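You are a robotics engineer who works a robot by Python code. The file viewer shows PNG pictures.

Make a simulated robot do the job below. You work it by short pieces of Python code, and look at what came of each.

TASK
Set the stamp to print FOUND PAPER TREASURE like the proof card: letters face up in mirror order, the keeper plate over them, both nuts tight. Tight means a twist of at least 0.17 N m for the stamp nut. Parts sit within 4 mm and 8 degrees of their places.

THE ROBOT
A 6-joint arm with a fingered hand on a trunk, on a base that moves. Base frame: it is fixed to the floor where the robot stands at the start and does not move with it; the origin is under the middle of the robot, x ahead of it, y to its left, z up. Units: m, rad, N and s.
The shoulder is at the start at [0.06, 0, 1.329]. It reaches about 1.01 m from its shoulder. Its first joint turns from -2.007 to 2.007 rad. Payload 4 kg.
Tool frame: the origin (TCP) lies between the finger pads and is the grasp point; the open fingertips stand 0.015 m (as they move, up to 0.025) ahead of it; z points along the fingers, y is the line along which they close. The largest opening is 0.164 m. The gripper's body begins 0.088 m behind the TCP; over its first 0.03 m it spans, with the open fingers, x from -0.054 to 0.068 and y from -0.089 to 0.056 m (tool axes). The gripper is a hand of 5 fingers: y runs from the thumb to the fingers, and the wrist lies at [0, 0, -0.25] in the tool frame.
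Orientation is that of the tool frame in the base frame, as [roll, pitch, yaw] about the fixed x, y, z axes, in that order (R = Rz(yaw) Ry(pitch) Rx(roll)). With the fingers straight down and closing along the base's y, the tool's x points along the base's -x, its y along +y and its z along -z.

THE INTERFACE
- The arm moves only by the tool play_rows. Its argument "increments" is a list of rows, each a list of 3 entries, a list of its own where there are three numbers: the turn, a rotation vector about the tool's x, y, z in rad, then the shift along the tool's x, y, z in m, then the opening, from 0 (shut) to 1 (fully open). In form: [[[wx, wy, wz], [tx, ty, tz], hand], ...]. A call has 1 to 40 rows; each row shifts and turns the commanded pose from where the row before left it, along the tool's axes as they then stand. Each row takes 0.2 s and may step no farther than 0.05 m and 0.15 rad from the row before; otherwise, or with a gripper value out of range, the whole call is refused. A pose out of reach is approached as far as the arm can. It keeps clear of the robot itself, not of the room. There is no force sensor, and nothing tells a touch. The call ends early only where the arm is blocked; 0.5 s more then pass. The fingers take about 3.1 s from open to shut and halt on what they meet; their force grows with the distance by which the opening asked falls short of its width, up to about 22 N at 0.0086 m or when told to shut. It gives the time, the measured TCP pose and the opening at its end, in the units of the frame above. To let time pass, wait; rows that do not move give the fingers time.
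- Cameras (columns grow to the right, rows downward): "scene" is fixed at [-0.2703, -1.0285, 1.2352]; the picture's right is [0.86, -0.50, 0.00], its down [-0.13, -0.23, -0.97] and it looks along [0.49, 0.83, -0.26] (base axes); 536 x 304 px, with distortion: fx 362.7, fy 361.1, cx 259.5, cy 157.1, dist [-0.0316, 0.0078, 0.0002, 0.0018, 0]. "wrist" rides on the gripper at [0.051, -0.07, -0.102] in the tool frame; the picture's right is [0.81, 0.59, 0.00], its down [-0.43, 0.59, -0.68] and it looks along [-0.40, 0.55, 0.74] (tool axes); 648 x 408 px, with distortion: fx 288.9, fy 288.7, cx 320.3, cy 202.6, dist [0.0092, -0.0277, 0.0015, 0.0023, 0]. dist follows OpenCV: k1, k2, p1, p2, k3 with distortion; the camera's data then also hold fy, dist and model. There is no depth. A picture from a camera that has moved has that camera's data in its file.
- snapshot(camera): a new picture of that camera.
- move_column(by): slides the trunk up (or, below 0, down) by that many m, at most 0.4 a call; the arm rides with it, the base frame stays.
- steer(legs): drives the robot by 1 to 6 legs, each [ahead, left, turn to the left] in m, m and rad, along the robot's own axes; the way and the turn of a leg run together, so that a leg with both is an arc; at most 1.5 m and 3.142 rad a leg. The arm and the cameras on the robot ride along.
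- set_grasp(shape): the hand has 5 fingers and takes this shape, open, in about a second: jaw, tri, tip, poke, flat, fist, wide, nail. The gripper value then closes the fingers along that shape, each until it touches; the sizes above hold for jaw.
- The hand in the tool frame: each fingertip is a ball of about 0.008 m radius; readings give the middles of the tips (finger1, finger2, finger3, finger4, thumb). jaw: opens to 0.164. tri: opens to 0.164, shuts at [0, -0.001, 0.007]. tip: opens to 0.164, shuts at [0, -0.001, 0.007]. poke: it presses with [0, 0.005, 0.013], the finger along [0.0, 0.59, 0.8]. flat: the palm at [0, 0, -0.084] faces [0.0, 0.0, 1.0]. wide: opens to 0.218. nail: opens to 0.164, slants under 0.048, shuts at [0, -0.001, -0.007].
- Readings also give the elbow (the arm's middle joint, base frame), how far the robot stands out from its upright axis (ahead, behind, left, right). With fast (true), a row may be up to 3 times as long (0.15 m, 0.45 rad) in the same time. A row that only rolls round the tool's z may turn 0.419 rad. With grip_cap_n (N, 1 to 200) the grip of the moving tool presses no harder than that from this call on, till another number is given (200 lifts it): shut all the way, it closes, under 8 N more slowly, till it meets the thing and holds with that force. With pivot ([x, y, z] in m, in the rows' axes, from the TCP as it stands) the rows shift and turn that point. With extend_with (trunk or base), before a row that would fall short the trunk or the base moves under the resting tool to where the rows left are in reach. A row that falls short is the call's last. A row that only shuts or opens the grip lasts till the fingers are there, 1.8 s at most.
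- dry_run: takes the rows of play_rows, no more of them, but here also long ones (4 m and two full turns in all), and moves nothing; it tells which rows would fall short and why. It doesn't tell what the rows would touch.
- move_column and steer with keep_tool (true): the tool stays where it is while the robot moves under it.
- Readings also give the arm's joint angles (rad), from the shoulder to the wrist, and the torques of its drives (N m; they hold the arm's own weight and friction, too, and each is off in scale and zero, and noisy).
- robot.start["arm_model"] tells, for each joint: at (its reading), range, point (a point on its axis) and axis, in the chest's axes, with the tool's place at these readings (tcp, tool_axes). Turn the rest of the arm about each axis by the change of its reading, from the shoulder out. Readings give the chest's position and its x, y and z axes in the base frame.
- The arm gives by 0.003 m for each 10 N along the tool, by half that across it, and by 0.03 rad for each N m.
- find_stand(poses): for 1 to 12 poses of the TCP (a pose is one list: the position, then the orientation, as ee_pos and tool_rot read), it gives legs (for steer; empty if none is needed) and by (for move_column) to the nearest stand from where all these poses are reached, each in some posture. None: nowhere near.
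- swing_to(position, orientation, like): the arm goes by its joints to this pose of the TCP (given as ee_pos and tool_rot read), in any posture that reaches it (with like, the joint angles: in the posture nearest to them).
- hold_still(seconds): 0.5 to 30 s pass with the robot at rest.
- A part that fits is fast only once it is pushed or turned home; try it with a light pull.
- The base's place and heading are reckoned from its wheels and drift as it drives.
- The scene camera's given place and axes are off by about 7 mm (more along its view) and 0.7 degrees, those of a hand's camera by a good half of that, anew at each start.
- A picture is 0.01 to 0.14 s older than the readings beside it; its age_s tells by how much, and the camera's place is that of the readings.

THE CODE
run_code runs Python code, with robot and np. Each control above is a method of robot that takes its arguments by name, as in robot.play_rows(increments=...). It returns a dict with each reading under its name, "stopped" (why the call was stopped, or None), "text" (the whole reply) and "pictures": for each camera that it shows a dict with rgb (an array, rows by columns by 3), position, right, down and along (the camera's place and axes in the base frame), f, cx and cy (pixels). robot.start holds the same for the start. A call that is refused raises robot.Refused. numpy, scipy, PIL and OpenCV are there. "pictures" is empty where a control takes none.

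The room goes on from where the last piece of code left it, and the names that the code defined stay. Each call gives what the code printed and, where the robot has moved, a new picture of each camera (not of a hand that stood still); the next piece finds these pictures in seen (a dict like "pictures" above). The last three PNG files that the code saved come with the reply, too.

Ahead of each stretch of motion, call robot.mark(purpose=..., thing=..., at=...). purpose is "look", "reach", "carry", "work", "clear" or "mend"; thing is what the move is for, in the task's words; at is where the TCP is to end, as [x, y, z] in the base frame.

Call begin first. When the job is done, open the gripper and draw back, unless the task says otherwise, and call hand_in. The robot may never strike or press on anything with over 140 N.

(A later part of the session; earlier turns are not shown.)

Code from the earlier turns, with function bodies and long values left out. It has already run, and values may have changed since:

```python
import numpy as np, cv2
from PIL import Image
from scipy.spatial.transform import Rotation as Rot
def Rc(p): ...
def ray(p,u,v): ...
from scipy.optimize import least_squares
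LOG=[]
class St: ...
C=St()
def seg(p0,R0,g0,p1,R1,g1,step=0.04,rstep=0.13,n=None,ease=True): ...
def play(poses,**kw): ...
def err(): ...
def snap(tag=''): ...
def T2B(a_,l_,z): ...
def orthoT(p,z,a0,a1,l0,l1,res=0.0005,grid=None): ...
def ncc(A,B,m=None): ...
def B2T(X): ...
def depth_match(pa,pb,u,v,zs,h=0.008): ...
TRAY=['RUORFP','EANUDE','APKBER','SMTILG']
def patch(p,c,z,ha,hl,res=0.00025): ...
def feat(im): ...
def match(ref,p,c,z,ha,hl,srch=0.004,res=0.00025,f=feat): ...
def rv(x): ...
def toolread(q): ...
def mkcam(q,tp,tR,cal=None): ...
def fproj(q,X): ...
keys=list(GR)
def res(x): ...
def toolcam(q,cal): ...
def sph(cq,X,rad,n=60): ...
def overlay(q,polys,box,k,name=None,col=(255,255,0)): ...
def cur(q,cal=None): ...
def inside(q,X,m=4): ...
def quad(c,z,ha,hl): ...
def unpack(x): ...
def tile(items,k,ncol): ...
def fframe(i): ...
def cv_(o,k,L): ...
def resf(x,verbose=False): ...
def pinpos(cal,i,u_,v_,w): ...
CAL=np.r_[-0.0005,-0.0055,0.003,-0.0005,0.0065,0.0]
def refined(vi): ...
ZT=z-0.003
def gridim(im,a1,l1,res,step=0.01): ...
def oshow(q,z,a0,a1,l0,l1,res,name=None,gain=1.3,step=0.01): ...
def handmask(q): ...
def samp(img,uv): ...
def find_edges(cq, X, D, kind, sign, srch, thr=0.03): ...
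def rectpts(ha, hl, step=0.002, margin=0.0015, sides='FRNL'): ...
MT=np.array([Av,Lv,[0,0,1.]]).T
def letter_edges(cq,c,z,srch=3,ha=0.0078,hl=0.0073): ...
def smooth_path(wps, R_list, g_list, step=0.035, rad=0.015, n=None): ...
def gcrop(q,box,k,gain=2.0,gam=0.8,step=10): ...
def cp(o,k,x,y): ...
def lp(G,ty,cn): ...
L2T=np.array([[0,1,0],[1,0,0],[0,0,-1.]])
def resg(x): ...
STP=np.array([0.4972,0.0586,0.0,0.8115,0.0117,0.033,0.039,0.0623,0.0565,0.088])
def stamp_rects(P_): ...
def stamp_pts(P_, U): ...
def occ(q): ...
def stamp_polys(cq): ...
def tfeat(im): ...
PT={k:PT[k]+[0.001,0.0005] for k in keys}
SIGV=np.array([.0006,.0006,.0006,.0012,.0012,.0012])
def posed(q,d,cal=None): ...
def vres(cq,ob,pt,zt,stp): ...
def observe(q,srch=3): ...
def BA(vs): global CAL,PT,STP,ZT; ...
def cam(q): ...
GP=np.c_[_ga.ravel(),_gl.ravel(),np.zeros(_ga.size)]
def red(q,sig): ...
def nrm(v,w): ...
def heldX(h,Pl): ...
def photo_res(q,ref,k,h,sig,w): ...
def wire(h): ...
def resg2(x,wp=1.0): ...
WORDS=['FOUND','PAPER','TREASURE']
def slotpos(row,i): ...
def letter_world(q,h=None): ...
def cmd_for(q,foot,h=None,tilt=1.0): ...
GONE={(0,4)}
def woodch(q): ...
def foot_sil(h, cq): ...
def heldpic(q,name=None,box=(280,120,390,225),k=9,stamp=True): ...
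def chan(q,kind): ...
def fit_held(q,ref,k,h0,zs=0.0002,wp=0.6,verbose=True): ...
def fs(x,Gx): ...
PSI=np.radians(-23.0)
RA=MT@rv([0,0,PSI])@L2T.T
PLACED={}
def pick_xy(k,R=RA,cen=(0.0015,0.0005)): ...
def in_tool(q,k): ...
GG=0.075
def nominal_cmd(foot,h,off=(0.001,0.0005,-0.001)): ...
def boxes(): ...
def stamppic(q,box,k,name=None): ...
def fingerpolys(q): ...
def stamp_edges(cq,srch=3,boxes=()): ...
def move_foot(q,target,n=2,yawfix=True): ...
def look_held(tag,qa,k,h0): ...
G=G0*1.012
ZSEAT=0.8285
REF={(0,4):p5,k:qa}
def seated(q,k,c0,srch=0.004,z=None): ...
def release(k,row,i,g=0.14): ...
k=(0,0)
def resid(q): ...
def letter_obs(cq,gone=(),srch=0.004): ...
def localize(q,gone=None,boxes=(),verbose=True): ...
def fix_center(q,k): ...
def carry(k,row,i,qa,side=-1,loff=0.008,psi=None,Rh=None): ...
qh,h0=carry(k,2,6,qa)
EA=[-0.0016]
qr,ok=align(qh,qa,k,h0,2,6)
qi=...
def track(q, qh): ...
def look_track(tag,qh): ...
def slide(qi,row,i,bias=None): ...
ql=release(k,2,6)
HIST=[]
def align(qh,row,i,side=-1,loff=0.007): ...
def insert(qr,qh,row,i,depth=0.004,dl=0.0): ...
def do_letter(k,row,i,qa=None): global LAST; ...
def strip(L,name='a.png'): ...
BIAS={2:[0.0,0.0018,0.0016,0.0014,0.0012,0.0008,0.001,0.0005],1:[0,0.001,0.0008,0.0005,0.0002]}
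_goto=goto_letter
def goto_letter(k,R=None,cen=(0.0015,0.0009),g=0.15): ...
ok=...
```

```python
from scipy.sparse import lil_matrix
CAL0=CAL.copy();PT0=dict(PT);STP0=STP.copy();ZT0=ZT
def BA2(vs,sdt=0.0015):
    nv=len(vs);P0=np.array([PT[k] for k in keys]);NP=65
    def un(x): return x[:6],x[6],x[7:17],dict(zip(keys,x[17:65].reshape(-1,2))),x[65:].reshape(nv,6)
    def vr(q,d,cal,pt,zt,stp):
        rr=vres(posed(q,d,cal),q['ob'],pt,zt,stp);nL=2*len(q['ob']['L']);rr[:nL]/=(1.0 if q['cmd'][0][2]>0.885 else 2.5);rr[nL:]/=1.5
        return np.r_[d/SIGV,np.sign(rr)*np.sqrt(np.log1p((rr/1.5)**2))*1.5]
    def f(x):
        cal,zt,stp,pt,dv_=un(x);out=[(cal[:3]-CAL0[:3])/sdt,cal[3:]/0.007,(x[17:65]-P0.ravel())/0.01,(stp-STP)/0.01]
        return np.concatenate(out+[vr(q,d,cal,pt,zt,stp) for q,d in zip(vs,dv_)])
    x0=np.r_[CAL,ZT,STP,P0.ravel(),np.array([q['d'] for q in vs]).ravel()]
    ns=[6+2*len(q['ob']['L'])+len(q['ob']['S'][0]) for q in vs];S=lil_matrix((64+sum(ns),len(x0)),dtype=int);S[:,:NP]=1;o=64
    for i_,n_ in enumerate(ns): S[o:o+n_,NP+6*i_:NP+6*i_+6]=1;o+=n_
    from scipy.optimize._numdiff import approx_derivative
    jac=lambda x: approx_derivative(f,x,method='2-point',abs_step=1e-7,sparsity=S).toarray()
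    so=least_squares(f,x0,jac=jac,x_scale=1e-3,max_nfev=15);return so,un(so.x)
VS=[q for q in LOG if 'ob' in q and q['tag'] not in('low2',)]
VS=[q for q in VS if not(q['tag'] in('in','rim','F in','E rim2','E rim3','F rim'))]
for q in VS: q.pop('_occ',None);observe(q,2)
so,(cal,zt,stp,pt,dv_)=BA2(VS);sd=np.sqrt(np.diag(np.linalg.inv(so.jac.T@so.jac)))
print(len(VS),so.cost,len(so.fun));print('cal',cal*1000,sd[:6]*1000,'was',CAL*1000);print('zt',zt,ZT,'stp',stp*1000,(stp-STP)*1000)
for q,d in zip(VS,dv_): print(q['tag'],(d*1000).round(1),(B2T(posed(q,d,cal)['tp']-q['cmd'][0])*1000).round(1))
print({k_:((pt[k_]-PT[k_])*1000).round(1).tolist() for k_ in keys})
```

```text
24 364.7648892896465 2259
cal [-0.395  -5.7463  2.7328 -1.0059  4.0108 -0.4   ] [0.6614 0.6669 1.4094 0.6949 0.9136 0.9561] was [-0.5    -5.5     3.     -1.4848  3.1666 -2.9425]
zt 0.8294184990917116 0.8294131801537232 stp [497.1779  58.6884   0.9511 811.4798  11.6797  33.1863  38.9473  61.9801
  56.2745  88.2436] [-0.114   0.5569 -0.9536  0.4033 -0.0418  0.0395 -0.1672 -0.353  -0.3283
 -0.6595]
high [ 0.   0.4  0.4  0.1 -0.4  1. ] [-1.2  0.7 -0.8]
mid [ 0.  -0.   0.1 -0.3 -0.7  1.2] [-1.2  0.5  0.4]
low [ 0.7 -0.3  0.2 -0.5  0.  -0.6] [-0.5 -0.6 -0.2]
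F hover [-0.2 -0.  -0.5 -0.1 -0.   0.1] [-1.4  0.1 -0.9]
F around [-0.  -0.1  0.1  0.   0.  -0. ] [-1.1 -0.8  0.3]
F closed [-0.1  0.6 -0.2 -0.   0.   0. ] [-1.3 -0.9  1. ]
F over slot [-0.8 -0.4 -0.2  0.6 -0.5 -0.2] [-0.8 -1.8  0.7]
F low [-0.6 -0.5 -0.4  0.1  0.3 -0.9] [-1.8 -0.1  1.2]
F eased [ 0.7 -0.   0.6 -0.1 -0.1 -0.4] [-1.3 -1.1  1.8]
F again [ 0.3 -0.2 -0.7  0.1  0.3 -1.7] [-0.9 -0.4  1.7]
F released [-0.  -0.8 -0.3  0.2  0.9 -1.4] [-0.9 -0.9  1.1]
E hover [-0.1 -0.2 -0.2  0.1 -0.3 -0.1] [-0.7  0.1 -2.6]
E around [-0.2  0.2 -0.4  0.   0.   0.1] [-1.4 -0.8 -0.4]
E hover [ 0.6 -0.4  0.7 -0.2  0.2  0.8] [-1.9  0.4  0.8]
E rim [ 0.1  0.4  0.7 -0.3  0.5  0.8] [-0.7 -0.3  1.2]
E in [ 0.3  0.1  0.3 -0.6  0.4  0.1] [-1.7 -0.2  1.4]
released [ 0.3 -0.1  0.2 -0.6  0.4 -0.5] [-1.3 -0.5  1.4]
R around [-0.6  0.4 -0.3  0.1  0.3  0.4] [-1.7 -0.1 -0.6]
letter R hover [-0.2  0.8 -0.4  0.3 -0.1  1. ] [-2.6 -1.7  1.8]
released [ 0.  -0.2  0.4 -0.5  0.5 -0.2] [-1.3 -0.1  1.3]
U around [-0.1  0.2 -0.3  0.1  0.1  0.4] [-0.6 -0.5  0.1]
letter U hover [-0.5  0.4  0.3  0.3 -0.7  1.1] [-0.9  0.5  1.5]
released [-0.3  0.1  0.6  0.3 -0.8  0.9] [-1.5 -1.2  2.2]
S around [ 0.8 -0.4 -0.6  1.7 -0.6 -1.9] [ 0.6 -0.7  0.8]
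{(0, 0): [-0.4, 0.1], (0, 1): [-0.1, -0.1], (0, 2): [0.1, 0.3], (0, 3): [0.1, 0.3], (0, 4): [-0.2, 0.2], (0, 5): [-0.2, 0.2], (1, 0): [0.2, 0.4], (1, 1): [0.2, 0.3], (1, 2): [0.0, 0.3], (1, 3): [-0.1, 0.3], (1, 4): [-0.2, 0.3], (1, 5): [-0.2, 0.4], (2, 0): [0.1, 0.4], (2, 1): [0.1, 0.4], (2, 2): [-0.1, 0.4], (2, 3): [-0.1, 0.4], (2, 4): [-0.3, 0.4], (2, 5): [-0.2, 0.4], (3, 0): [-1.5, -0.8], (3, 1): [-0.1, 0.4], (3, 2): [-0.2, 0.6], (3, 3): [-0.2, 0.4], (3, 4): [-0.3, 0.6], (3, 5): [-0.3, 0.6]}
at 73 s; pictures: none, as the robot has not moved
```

```python
CAL=cal.copy();ZT=zt;STP=stp.copy();PT=dict(pt)
for q,d in zip(VS,dv_): q['d']=d
k=(3,0);qa=LAST['qa'];fix_center(qa,k);it=in_tool(qa,k);print(it*1000)
play([(C.p+[0,0,-(it[2]-0.0040)],C.R,C.g)])
qa=snap('S around');localize(qa);REF[k]=qa
ok=do_letter(k,2,4,qa);strip(LAST,'a.png')
if ok: ok=do_letter((2,0),2,3);strip(LAST,'b.png')
print(ok)
```

```text
[ 1.7809 -0.192   5.2893]
loc S around L 2 S 139 rms 0.83 d [ 1.7 -0.5 -0.7  2.7 -1.2 -2.8] vs cmd [ 1.  -0.9  1.4]
  in tool [ 1.8 -0.5  4.6]
carried 76.9 0.0146 [0.0967, -0.031, 0.0007]
loc letter S hover L 0 S 88 rms 0.5 d [-1.1 -0.1  0.7  0.7 -1.3  0.6] vs cmd [-0.5 -0.3  1. ]
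held [2.3 1.7 4.7] [-5.8  1.3 23.7] photo 0.22 edges 18 0.57 off [0.2 0.1] scale 1.029
  foot [0.465  0.0559 0.8166] ang [-5.5  2.5  0.9] torques [-0.06, -13.37, 1.8, -4.63]
  slot [0.464  0.0664]
CHECK HOVER
False
at 77 s; pictures: scene, wrist, a.png
```

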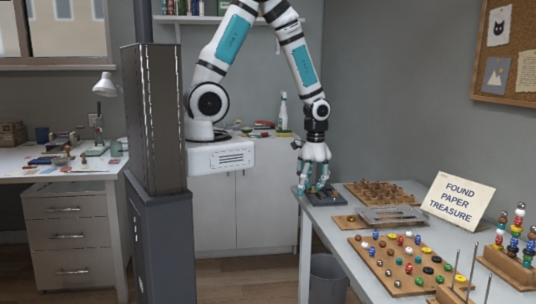

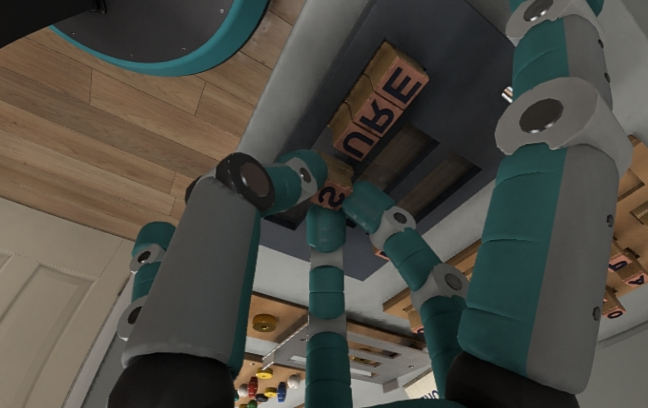

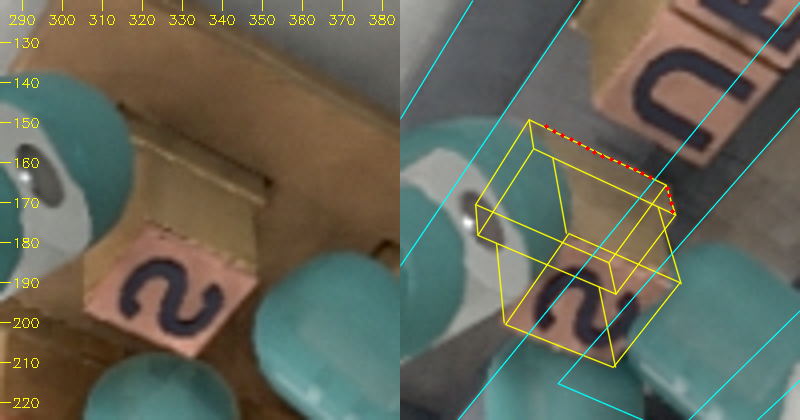

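```python
def fit_held(q,ref,k,h0,zs=0.0006,wp=0.6,verbose=True,ypri=(0.0008,0.0005)):
    cq=toolcam(q,CAL);woodch(q);h=h0.copy();ex=np.array([0,0,1.01])
    mk=chan(q,'mask');cr=cam(ref)
    bm=np.zeros((408,648),np.uint8);cw=cam(q)
    for B_ in q.get('boxes',()):
        if (((B_-cw['position'])@Rc(cw))[:,2]>0.03).all(): cv2.fillConvexPoly(bm,cv2.convexHull(np.clip(fproj(cw,B_),-2000,2000).round().astype(np.int32)),1)
    bm=cv2.dilate(bm,np.ones((3,3),np.uint8)).astype(np.float32)
    for it,(sig,srch) in enumerate(((3.0,6),(2.0,4),(1.2,3),(0.7,2),(0.7,1.5))):
        w=1-(samp(mk,fproj(cq,heldX(h,GP)))>0.1).astype(float)
        if it==0: w[:]=1
        T=nrm(samp(red(ref,sig),fproj(cr,(GP+[PT[k][0],PT[k][1],ZT])@MT.T)),w);I=red(q,sig)
        Pl,Dl=foot_sil(h,cq);e,n,ok,g=find_edges(cq,heldX(h,Pl),heldX(h,Dl)-h[:3],'wood',1,srch,thr=0.06)
        ok&=samp(bm,e)<0.1
        def f(x):
            hh=x[:6];ph=nrm(samp(I,fproj(cq,heldX(hh,GP*x[8]+[x[6],x[7],0]))),w)-T
            return np.concatenate([ph*wp,((fproj(cq,heldX(hh,Pl[ok]))-e[ok])*n[ok]).sum(1)/0.3 if ok.any() else [],x[6:8]/0.0002,[(x[8]-1.01)/0.008,(hh[1]-ypri[0])/ypri[1]],(hh-h0)/[.004,.004,zs,.1,.1,.3]])
        so=least_squares(f,np.r_[h,ex],x_scale=[1e-3]*3+[.05]*3+[1e-3]*2+[.02],loss='soft_l1',f_scale=3);h=so.x[:6];ex=so.x[6:]
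    q['h']=h;pr=so.fun[:len(GP)]/wp;q['hq']=np.sqrt((pr**2).mean());q['hn']=int(ok.sum())
    if verbose: print('held',(h[:3]*1000).round(1),np.degrees(h[3:]).round(1),'photo',q['hq'].round(2),'edges',q['hn'],np.sqrt((so.fun[len(GP):len(GP)+ok.sum()]**2).mean()).round(2),'off',(ex[:2]*1000).round(1),'scale',ex[2].round(3))
    q['he']=e[ok];return h
def finish_letter(k,row,i,L):
    qh=L['qh'];qr,ok=align(qh,row,i);L['qr']=qr
    if not ok: return False
    qi,ok=insert(qr,qh,row,i);L['qi']=qi
    if not ok: return False
    slide(qi,row,i);L['ql']=release(k,row,i);HIST.append(L);return True
def do_letter(k,row,i,qa=None,R=None):
    global LAST
    LAST=L={}
    if qa is None: qa=goto_letter(k,R)
    L['qa']=qa;fix_center(qa,k);it=in_tool(qa,k);print('  in tool',(it*1000).round(1))
    if k not in qa['ob']['L'] or np.linalg.norm(it[:2]-[0.0017,0.0008])>0.0023 or abs(it[2]-0.004)>0.0014: print('CHECK PICK');return False
    qh,h0=carry(k,row,i,qa);L['qh']=qh;L['h0']=h0
    dt_=np.abs(np.degrees(qh['h'][3:5]-h0[3:5]))
    if qh['hq']>0.4 or qh['hn']<12 or dt_[0]>7 or dt_[1]>5 or len(qh['ob']['S'][0])<30: print('CHECK HOVER');return False
    return finish_letter(k,row,i,L)
EA[0]=-0.0013
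fit_held(LAST['qh'],LAST['qa'],k,LAST['h0']);print(letter_world(LAST['qh']))
ok=finish_letter(k,2,4,LAST);strip(LAST,'a.png')
if ok: ok=do_letter((2,0),2,3);strip(LAST,'b.png')
print(ok)
```

```text
held [2.5 1.2 4.1] [-6.1  1.1 23.7] photo 0.22 edges 18 0.57 off [0.2 0.1] scale 1.016
(array([0.4647, 0.0562, 0.8172]), array([-5.9045,  2.3538,  0.9464]))
loc rim L 0 S 87 rms 0.53 d [-0.5 -0.2  0.5  0.7 -1.2  1.2] vs cmd [-0.1 -1.   2.3]
  shift px [0.  0.2] rot -1.1 q 0.16 foot [0.4649 0.0587 0.8148] torques [0.15, -12.54, 1.7, -5.04]
loc in L 0 S 83 rms 0.41 d [ 0.3  0.2  0.4  1.  -1.2  0.5] vs cmd [-1.2 -1.1  2.5]
  shift px [-0.1  0. ] rot 1.3 q 0.13 foot [0.4632 0.0586 0.8076] torques [0.15, -13.56, 1.74, -4.46]
  dz 0.1 OK
loc released L 0 S 83 rms 0.47 d [-0.4  0.6  0.9  0.8 -0.9  1.2] vs cmd [-0.7 -1.4  2.1]
released 0.0224 offset mm [1.1 1.9] score 0.96
loc A around L 2 S 77 rms 0.76 d [ 1.3  0.1 -0.5 -0.6  0.4 -0.6] vs cmd [ 1.4  0.4 -0.3]
t 85.1 in tool [-0.6 -1.1  4.2] seen opening 0.0242
  in tool [0.9 0.6 4.2]
carried 89.1 0.0164 [0.0888, -0.0301, 0.0047]
loc letter A hover L 0 S 90 rms 0.51 d [-0.1 -1.5  0.7  0.9 -2.2  0.1] vs cmd [-1.4 -1.9  2.7]
held [1.3 1.3 4.1] [-4.7  1.5 23.8] photo 0.16 edges 18 0.51 off [0.  0.1] scale 1.006
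  foot [0.4634 0.0387 0.8184] ang [-4.4  2.6  0.9] torques [-0.3, -12.41, 1.72, -5.19]
  slot [0.464  0.0509]
loc rim L 0 S 87 rms 0.41 d [-0.7 -0.2  0.1  1.  -1.2  0.5] vs cmd [-1.  -1.5  2.2]
  shift px [-0. -0.] rot 0.2 q 0.12 foot [0.4643 0.0443 0.813 ] torques [0.12, -13.19, 1.84, -4.94]
loc in L 0 S 81 rms 0.41 d [-1.2  1.1  0.7  1.2 -1.6  1. ] vs cmd [-1.  -0.7  2.6]
  shift px [-0.  0.] rot -0.0 q 0.11 foot [0.4641 0.0451 0.8078] torques [-0.21, -12.86, 1.8, -5.24]
  dz 0.4 OK
loc released L 0 S 91 rms 0.47 d [-0.7 -0.2  0.2  0.6 -1.2  1.4] vs cmd [-0.7  0.   3. ]
released 0.0227 offset mm [0.7 2.1] score 0.98
True
at 93 s; pictures: scene, wrist, a.png, b.png
```

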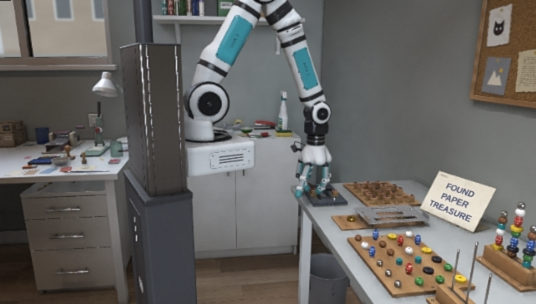

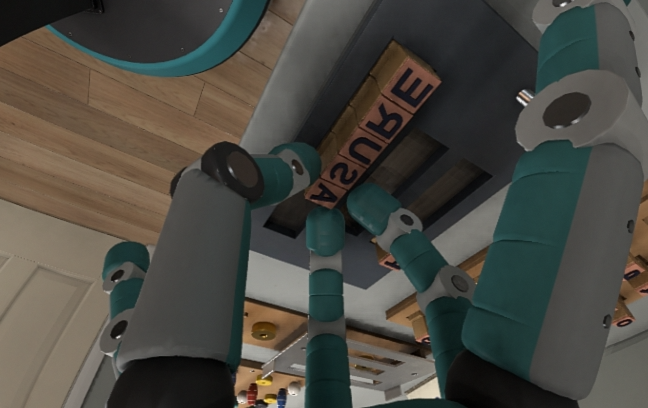

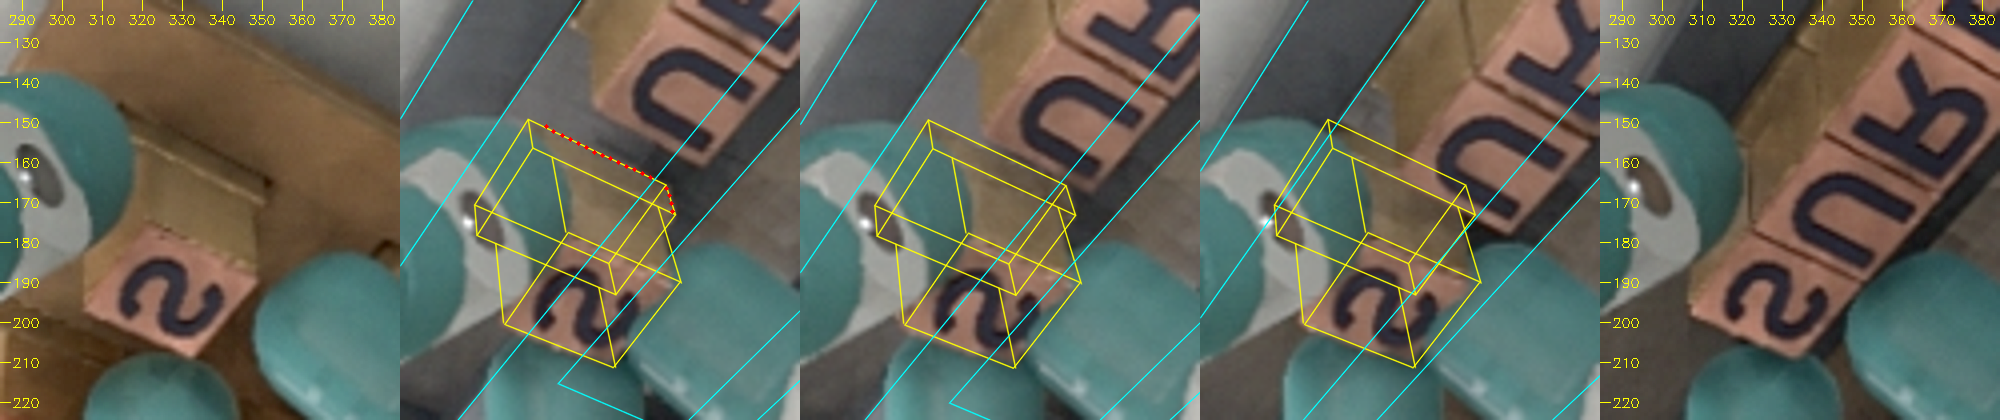

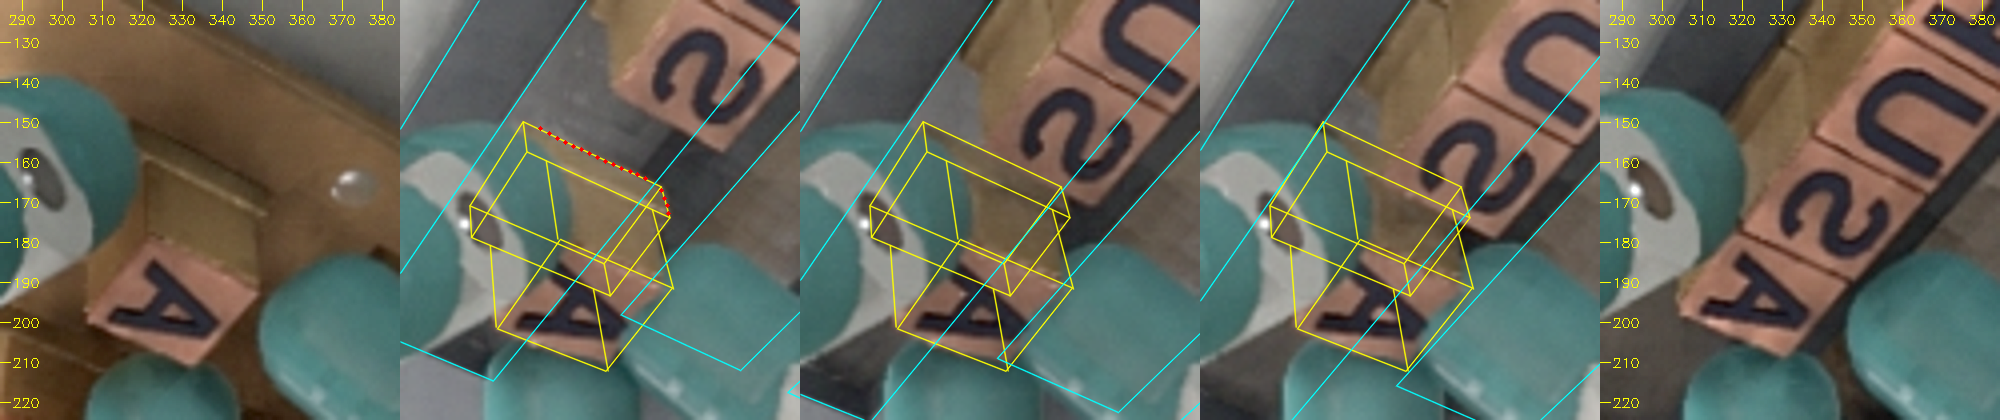

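```python
ROLL=[0.0]
def carry(k,row,i,qa,side=-1,loff=0.008):
    cq=cam(qa);Rl=cq['tR'].T@MT
    h0=np.r_[in_tool(qa,k),Rot.from_matrix(L2T.T@Rl).as_rotvec()];sp=slotpos(row,i)
    h0[3:]=Rot.from_matrix(rv(h0[3:])@rv([np.radians(-3.0)*-side,0,0])).as_rotvec()   # usual lean on closing
    hn=np.r_[0.0016*-side,0.001,h0[2],h0[3:]];hn[5]+=np.radians(0.8)*-side
    Rh=MT@rv([np.radians(ROLL[0]),0,0])@rv([0,0,STP[2]-hn[5]])@L2T.T
    hv=MT@np.array([sp[0]+0.0014,sp[1]+side*loff+0.0008,STP[3]+0.0052-0.0019])-Rh@heldX(hn,[0,0,-G[6]])[0]
    nm='letter '+TRAY[k[0]][k[1]]
    GONE.add(k);st=C.p+[0,0,0.010];zc=ZT+0.0045+0.038
    robot.mark(purpose='carry',thing=nm,at=[float(x) for x in hv+T2B(0,-side*loff,-0.009)])
    r=play([(C.p,C.R,GG),(C.p+[0,0,0.003],C.R,GG),(st,C.R,GG)]+smooth_path([st,np.r_[st[:2],zc],np.r_[hv[:2],zc],hv+[0,0,0.004]],(C.R,Rh),(GG,GG),rad=0.008)+[(hv,Rh,GG)])
    print('carried',r['t'],r['opening'],r['fingertips'][0])
    q=look_held(nm+' hover',qa,k,h0);print('  slot',sp)
    return q,h0
def slide(qi,row,i,bias=None):
    sp=slotpos(row,i);foot,ang=letter_world(qi);bias=BIAS[row][i] if bias is None else bias
    lean=-np.radians(ang[0])*G[6]
    dl=sp[1]+bias-(foot[1]+0.5*lean)
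    tg=C.p+T2B(float(np.clip((sp[0]-foot[0])*0.5,-.0006,.0006)),dl,0)
    if abs(dl)>0.0012: play(seg(C.p,C.R,GG,tg,C.R,GG,n=3 if abs(dl)>0.004 else 1))
def Rroll(deg,psi=None): return MT@rv([np.radians(deg),0,0])@rv([0,0,PSI if psi is None else psi])@L2T.T
print('f1 height change mm',(Rroll(6)@[0.087,-0.028,0.007])[2]*1000,(RA@[0.087,-0.028,0.007])[2]*1000)
ROLL[0]=6.0;BIAS[2][2]=0.0018;BIAS[2][1]=0.0018
ok=do_letter((2,4),2,2,R=Rroll(2));strip(LAST,'a.png');print(ok,C.last['fingertips'])
```

```text
f1 height change mm 2.5529867412296547 -7.0
loc E around L 6 S 15 rms 0.82 d [ 0.3 -0.1 -0.8 -0.4 -0.   0.9] vs cmd [ 0.7 -1.5  0.2]
t 96.7 in tool [ 1.2 -1.1  4.7] seen opening 0.0234
  in tool [ 1.6 -0.7  4.7]
carried 100.6 0.0131 [0.1073, -0.0349, -0.0061]
loc letter E hover L 0 S 94 rms 0.72 d [-0.8  0.4 -0.1  0.7 -1.  -0.4] vs cmd [-0.4 -0.5  1.4]
held [2.1 0.6 5. ] [-4.  -1.7 24.6] photo 0.25 edges 18 0.36 off [0. 0.] scale 1.009
  foot [0.4649 0.0286 0.8159] ang [ 1.8 -0.5  1.1] torques [0.49, -12.95, 1.84, -4.86]
  slot [0.464  0.0354]
loc rim L 0 S 93 rms 0.74 d [-0.1  0.3  0.3  0.7 -1.7 -0. ] vs cmd [-0.8 -0.4  1.7]
  shift px [-0. -0.] rot 0.2 q 0.18 foot [0.4642 0.0286 0.8139] torques [0.12, -13.11, 1.74, -4.56]
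loc in L 0 S 87 rms 0.65 d [-0.1 -0.4  0.5  0.9 -1.4 -0.7] vs cmd [-1.3 -0.3  2.8]
  shift px [0. 0.] rot 0.1 q 0.14 foot [0.4637 0.0286 0.8086] torques [0.41, -12.68, 1.87, -4.3]
  dz 1.1 OK
loc released L 0 S 93 rms 0.63 d [-0.9  0.   0.4  1.2 -2.3 -0. ] vs cmd [-0.4 -0.6  3. ]
released 0.0215 offset mm [-0.2  2. ] score 0.98
True [[0.112, -0.0361, -0.0104], [0.0124, 0.0157, 0.0066], [-0.0106, 0.0157, 0.0068], [-0.1104, -0.0363, -0.0076], [0.0002, -0.0206, 0.0075]]
at 105 s; pictures: scene, wrist, a.png
```

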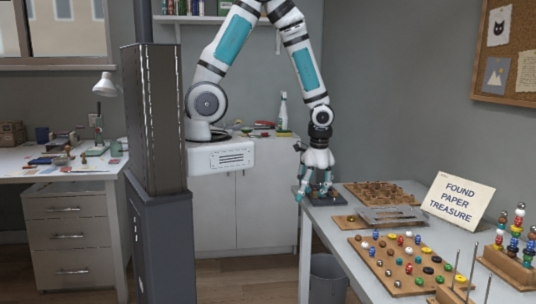

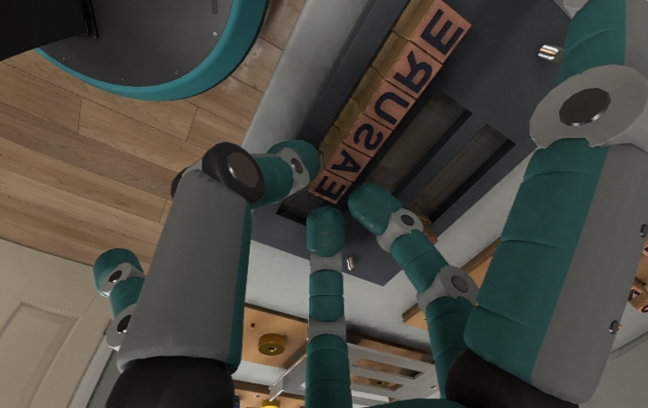

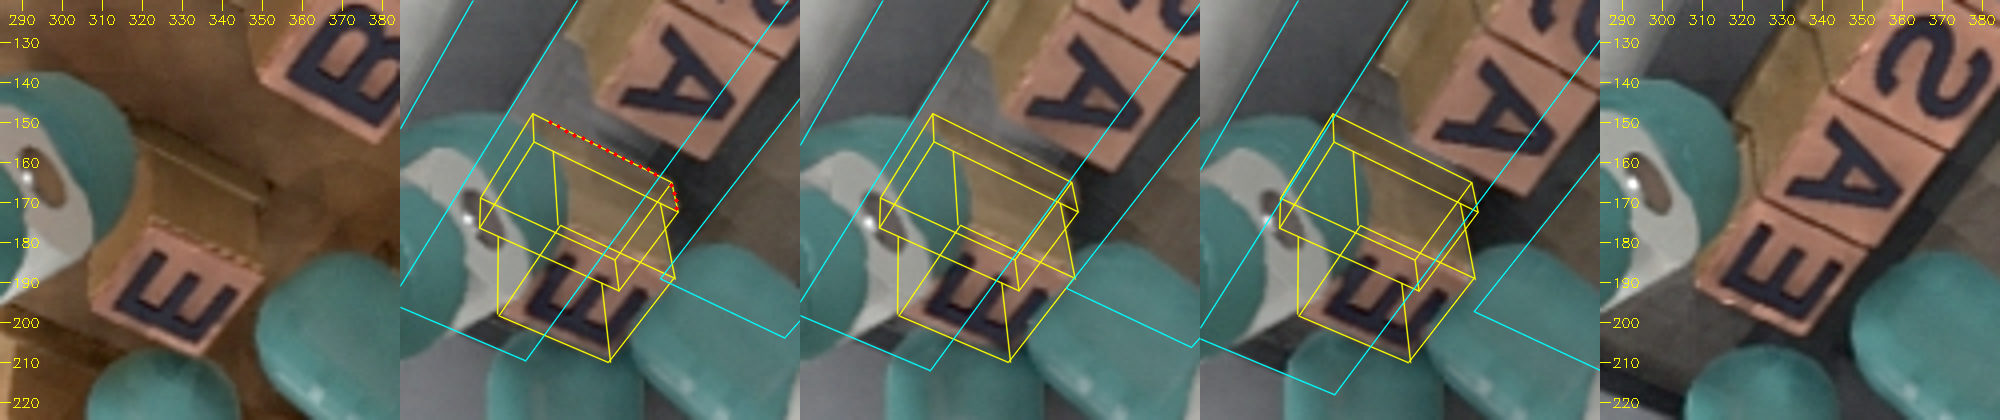

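```python
ROLL[0]=5.5
ok=do_letter((2,5),2,1,R=Rroll(2));strip(LAST,'a.png');print(ok,C.last['fingertips'])
```

```text
loc R around L 4 S 0 rms 0.71 d [ 0.4 -0.2  0.5  0.1 -0.  -0.1] vs cmd [-1.8 -2.8  0.7]
t 108.9 in tool [3.4 0.6 5.2] seen opening 0.0233
  in tool [3.  0.  5.2]
carried 112.6 0.0148 [0.0921, -0.0296, 0.0043]
loc letter R hover L 0 S 75 rms 0.8 d [-1.2 -0.3  0.9  0.  -0.5  1. ] vs cmd [-1.5 -1.2  2.1]
held [2.1 0.8 5.6] [-4.9 -1.3 24.7] photo 0.22 edges 18 0.42 off [-0.1  0.1] scale 1.003
  foot [0.4641 0.0119 0.8166] ang [ 0.4 -0.2  0.7] torques [0.22, -12.93, 1.8, -4.59]
  slot [0.464 0.02 ]
loc rim L 0 S 76 rms 0.7 d [-1.3  0.1  0.6  0.2 -0.4  0.7] vs cmd [-1.  -1.6  1.9]
  shift px [-0. -0.] rot -0.0 q 0.11 foot [0.4644 0.0126 0.8133] torques [-0.3, -12.95, 1.66, -4.74]
loc in L 0 S 68 rms 0.61 d [-0.6  0.8  1.   0.7 -1.2 -0.1] vs cmd [-1.  -1.6  1.8]
  shift px [-0. -0.] rot -0.6 q 0.23 foot [0.4642 0.0126 0.8074] torques [0.37, -12.44, 1.78, -4.8]
  dz -0.1 OK
loc released L 0 S 83 rms 0.77 d [-1.3  0.8  0.5  0.4 -1.5 -0.2] vs cmd [-1.5 -1.3  2.7]
released 0.0219 offset mm [-0.9  2.6] score 0.97
True [[0.1108, -0.0358, -0.0091], [0.0113, 0.015, 0.0071], [-0.0108, 0.0143, 0.0061], [-0.1099, -0.0364, -0.0087], [-0.0003, -0.0193, 0.0056]]
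at 117 s; pictures: scene, wrist, a.png
```

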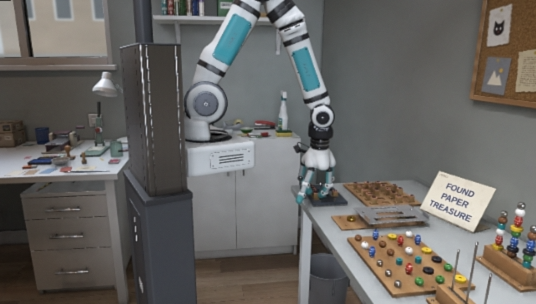

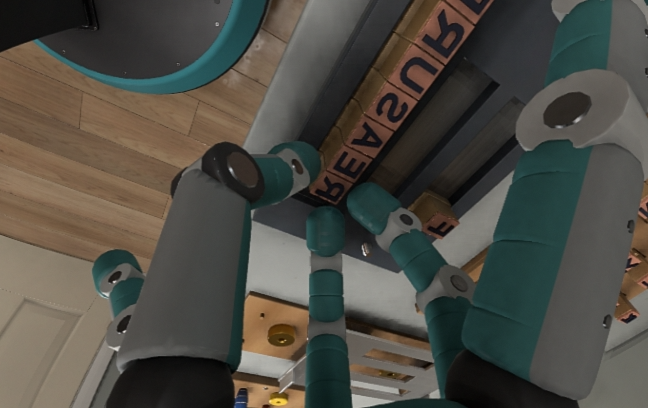

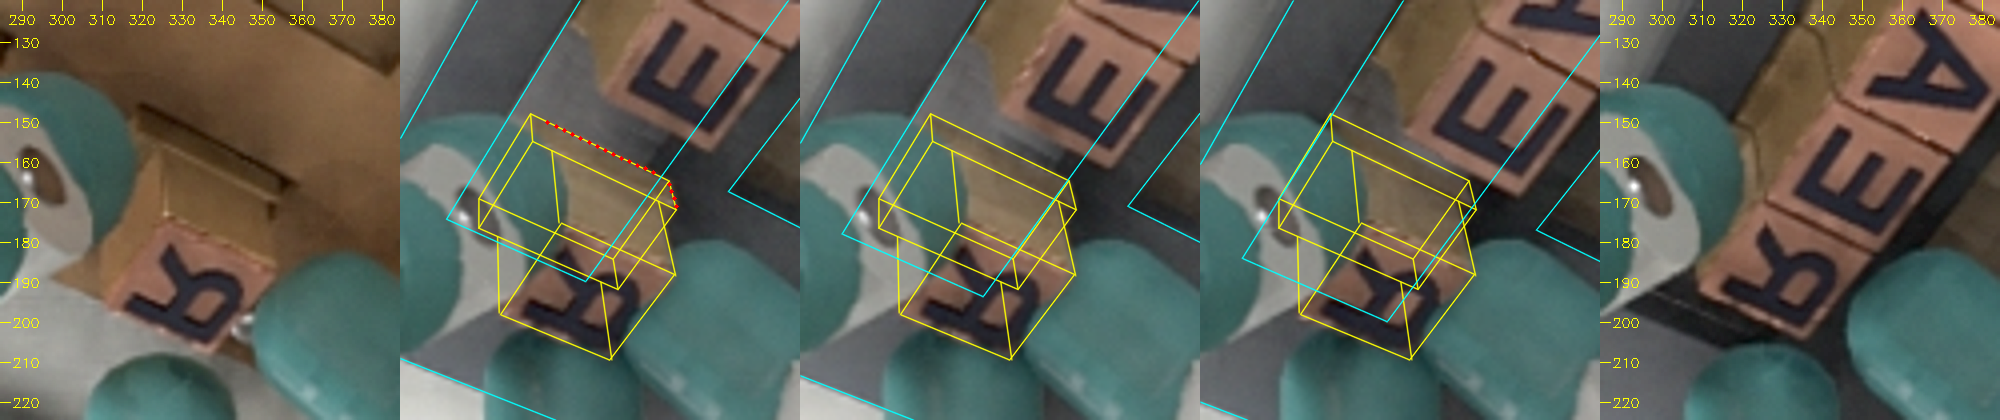

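```python
def last_letter(k,row,i,R=None,qa=None,side=-1):
    global LAST
    LAST=L={}
    if qa is None: qa=goto_letter(k,R)
    L['qa']=qa;fix_center(qa,k);it=in_tool(qa,k);print('  in tool',(it*1000).round(1))
    if k not in qa['ob']['L'] or np.linalg.norm(it[:2]-[-side*0.0017,0.0008])>0.0023 or abs(it[2]-0.004)>0.0016: print('CHECK PICK');return False
    qh,h0=carry(k,row,i,qa,side=side,loff=0.0065);L['qh']=qh;L['h0']=h0
    dt_=np.abs(np.degrees(qh['h'][3:5]-h0[3:5]))
    if qh['hq']>0.4 or qh['hn']<12 or dt_[0]>7 or dt_[1]>5 or len(qh['ob']['S'][0])<30: print('CHECK HOVER');return False
    return finish_last(k,row,i,L,side)
def finish_last(k,row,i,L,side=-1):
    qh=L['qh'];sp=slotpos(row,i);nb=PLACED[row,i-side][2];wall=STP[1]+side*(STP[7] if row==2 else STP[6])
    lt=((nb-0.0004+side*0.0075)+wall)/2;half=abs((nb-0.0004+side*0.0075)-wall)/2-0.0075;print('  gap centre',round(lt,4),'play',round(half*1000,1))
    qr,ok=align(qh,row,i,side=1,loff=lt-sp[1]);L['qr']=qr
    if not ok: return False
    foot,ang=letter_world(qr);dl=lt-foot[1]
    if abs(dl)>0.0013:
        play([(C.p+T2B(sp[0]-foot[0],dl,0),C.R,GG)]);qr=look_track('rim',qh);L['qr']=qr;foot,ang=letter_world(qr);dl=lt-foot[1]
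        if abs(dl)>0.0015 or abs(foot[0]-sp[0])>0.0012: return False
    qi,ok=insert(qr,qh,row,i,dl=dl);L['qi']=qi
    if not ok: return False
    L['ql']=release(k,row,i);HIST.append(L);return True
ROLL[0]=5.0
ok=last_letter((3,2),2,0,R=Rroll(1.5));strip(LAST,'a.png');print(ok)
```

```text
loc T around L 5 S 61 rms 0.99 d [-1.   0.6  0.1  1.4 -1.8 -0.2] vs cmd [-1.9 -0.9  1.8]
t 120.3 in tool [1.7 1.5 6.3] seen opening 0.0237
  in tool [ 3.5 -0.7  6.3]
CHECK PICK
False
at 120 s; pictures: scene, wrist, a.png
```

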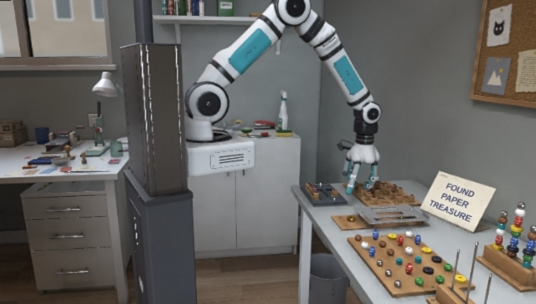

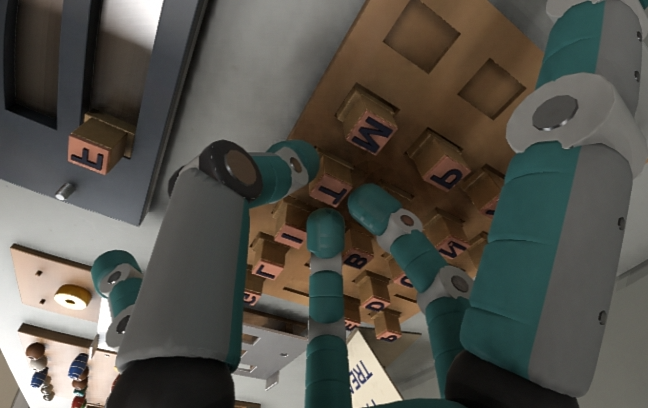

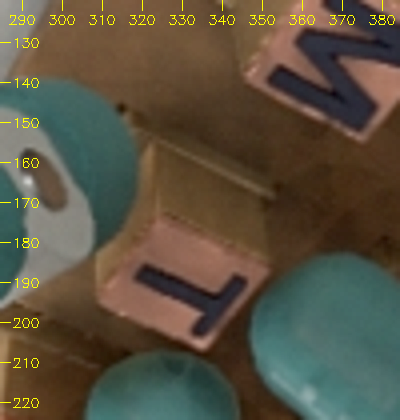

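```python
def adjust_pick(qa,k,cen=(0.0017,0.0006,0.0042)):
    d=cam(qa)['tR']@(in_tool(qa,k)-cen);play([(C.p+d,C.R,C.g)])
    q=snap(TRAY[k[0]][k[1]]+' around');localize(q);REF[k]=q;return q
k=(3,2);qa=adjust_pick(LAST['qa'],k)
ok=last_letter(k,2,0,qa=qa);strip(LAST,'a.png');print(ok)
```

```text
loc T around L 5 S 100 rms 0.92 d [ 1.3  0.  -0.2  1.3  0.3  1.3] vs cmd [ 1.3 -1.1  1.6]
  in tool [ 2.1 -0.3  4.1]
carried 124.7 0.0169 [0.0955, -0.0308, 0.0024]
loc letter T hover L 0 S 52 rms 0.81 d [-1.  -0.2  1.3 -0.3 -0.2  1.1] vs cmd [-1.7 -1.2  3.8]
held [2.1 1.2 4.1] [-6.7 -0.3 24.8] photo 0.23 edges 18 0.48 off [-0.   0.1] scale 1.005
  foot [ 0.4635 -0.003   0.8186] ang [-1.7  1.4  0.7] torques [-0.03, -12.99, 1.76, -5.05]
  slot [0.464  0.0045]
  gap centre 0.0057 play 1.5
loc rim L 0 S 52 rms 0.59 d [-0.4  0.7  0.2  1.2 -0.5 -0.6] vs cmd [-0.8 -1.3  3.1]
  shift px [ 0.1 -0.1] rot -0.2 q 0.1 foot [0.4649 0.0057 0.8128] torques [0.16, -13.09, 1.89, -4.36]
loc in L 0 S 52 rms 0.68 d [-0.6  0.3  0.7  0.6 -0.6 -0.2] vs cmd [-0.8 -0.9  3.3]
  shift px [ 0.1 -0. ] rot -0.0 q 0.15 foot [0.4642 0.006  0.8076] torques [0.26, -12.88, 1.81, -4.48]
  dz 0.2 OK
loc released L 0 S 62 rms 0.62 d [-0.7  0.3  0.6  0.6 -0.5 -0.2] vs cmd [-0.8 -1.   3.3]
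released 0.0224 offset mm [0. 0.] score 0.0
True
at 128 s; pictures: scene, wrist, a.png
```

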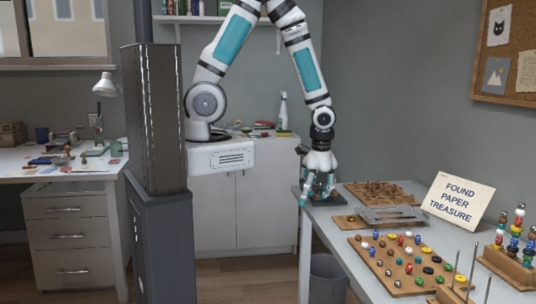

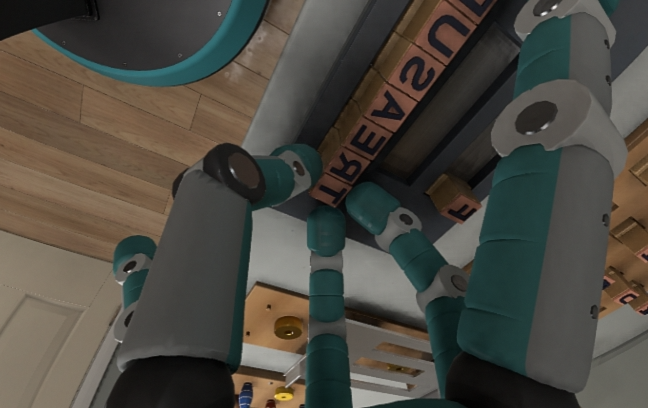

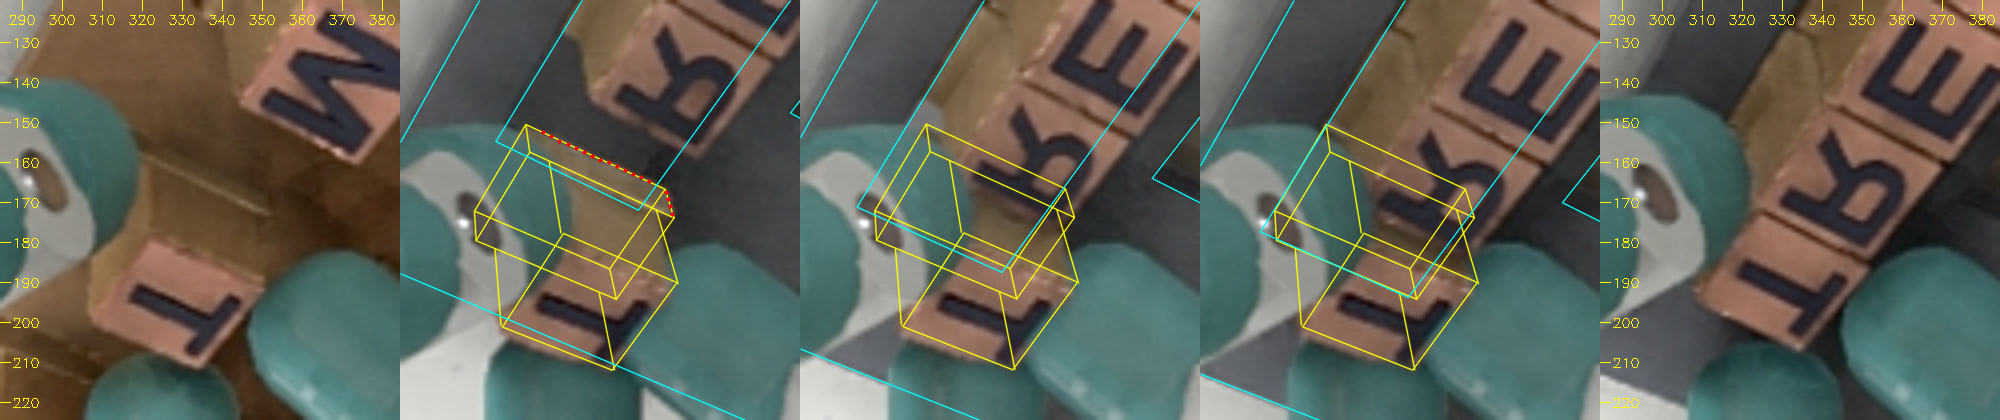

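```python
def rowpic(q,z,a0,a1,l0,l1,res=0.00012,name='a.png',gain=1.8):
    im=oshow(cam(q),z,a0,a1,l0,l1,res,gain=gain)
    for row in range(3):
        for i in range(len(WORDS[row])):
            c=slotpos(row,i);cv2.rectangle(im,(int((l1-c[1]-0.0074)/res),int((a1-c[0]-0.0078)/res)),(int((l1-c[1]+0.0074)/res),int((a1-c[0]+0.0078)/res)),(0,255,255),1)
    if name: Image.fromarray(im).save(name)
    return im
q=LAST['ql'];rowpic(q,ZSEAT,0.44,0.55,-0.02,0.125)
for (row,i),(k_,a_,l_) in PLACED.items():
    c,sc_=seated(q,k_,slotpos(row,i),srch=0.006);print(row,i,TRAY[k_[0]][k_[1]],((c-slotpos(row,i))*1000).round(1),round(sc_,2))
print(B2T(cam(q)['position']))
```

```text
0 0 F [0.3 0.6] 0.94
2 7 E [0. 0.] 0.0
2 6 R [-3.3  5.9] 0.0
2 5 U [-0.   1.9] 0.93
2 4 S [0.9 3. ] 0.93
2 3 A [0.5 2.7] 0.96
2 2 E [-0.2  2.5] 0.97
2 1 R [-1.   2.7] 0.96
2 0 T [-0.4  4. ] 0.96
[0.4138 0.0732 0.9411]
at 128 s; pictures: a.png
```

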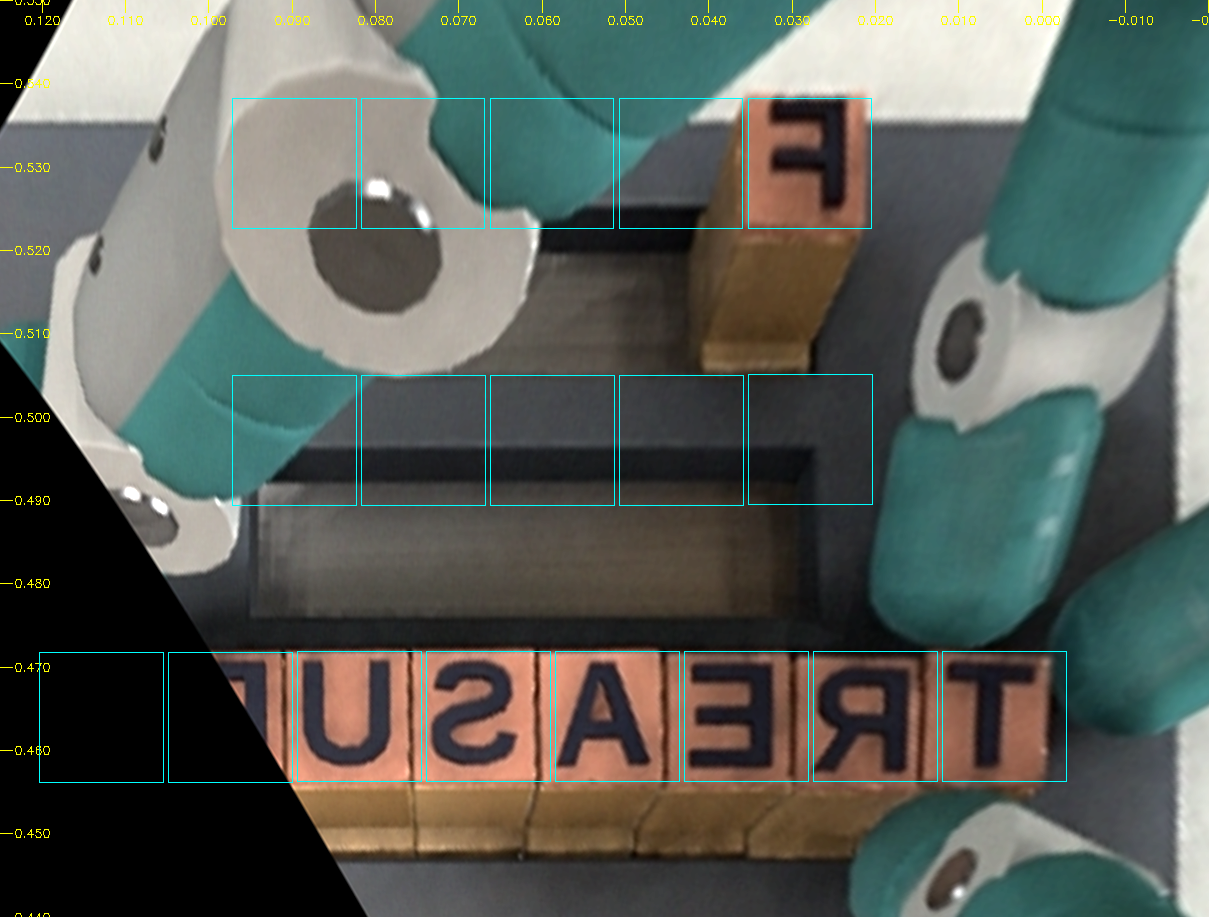

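```python
for i_,o_ in enumerate([2.1,1.7,1.9,1.8,1.9,1.2,0.9,0.5]): PLACED[2,i_]=(PLACED[2,i_][0],slotpos(2,i_)[0],slotpos(2,i_)[1]+o_/1000)
_release=release
def release(k,row,i,g=0.133): return _release(k,row,i,g)
def get_letter(k,R=None,side=-1):
    cen=np.array([-side*0.0017,0.0007,0.0043])
    qa=goto_letter(k,R,cen=(-side*0.0015,0.0009));fix_center(qa,k);it=in_tool(qa,k)
    if k in qa['ob']['L'] and (np.linalg.norm(it[:2]-cen[:2])>0.002 or abs(it[2]-0.0044)>0.001):
        print('  adjusting',(it*1000).round(1));qa=adjust_pick(qa,k,cen)
    return qa
BIAS[1]=[0,0.0012,0.001,0.0006,0.0002]
ROLL[0]=4.0
ok=do_letter((0,3),1,4,qa=get_letter((0,3),Rroll(1)));strip(LAST,'a.png');print(ok)
```

```text
loc R around L 4 S 0 rms 1.11 d [ 0.3  0.4 -0.3 -0.1 -0.1  0.1] vs cmd [-2.3  0.  -0.3]
t 131.9 in tool [1.1 2.2 4.2] seen opening 0.026
  in tool [1.3 2.  4.2]
carried 136.1 0.015 [0.0902, -0.0296, 0.0043]
loc letter R hover L 0 S 75 rms 0.41 d [-0.7  0.6  0.5  0.8 -0.2 -0.8] vs cmd [-1.6 -1.2  0.8]
held [0.6 1.2 4.2] [-1.9 -3.9 25.4] photo 0.29 edges 18 0.68 off [-0.1  0.1] scale 1.002
  foot [0.498  0.0806 0.8155] ang [ 1.1 -3.1  1.6] torques [0.13, -14.43, 1.71, -4.91]
  slot [0.4971 0.0896]
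loc rim L 0 S 75 rms 0.41 d [-0.4 -0.3  0.9 -0.2  0.1 -1.2] vs cmd [-2.2 -0.8  1.2]
  shift px [-0.  0.] rot 0.1 q 0.07 foot [0.4964 0.083  0.8139] torques [-0.09, -14.17, 1.81, -4.95]
loc in L 0 S 74 rms 0.34 d [ 0.1 -0.6  0.4 -0.5  0.1 -1.3] vs cmd [-1.3 -0.4  2.4]
  shift px [-0.1  0.4] rot 0.3 q 0.15 foot [0.4979 0.0832 0.8087] torques [0.2, -14.33, 1.85, -5.37]
  dz 1.2 CHECK
False
at 138 s; pictures: scene, wrist, a.png
```

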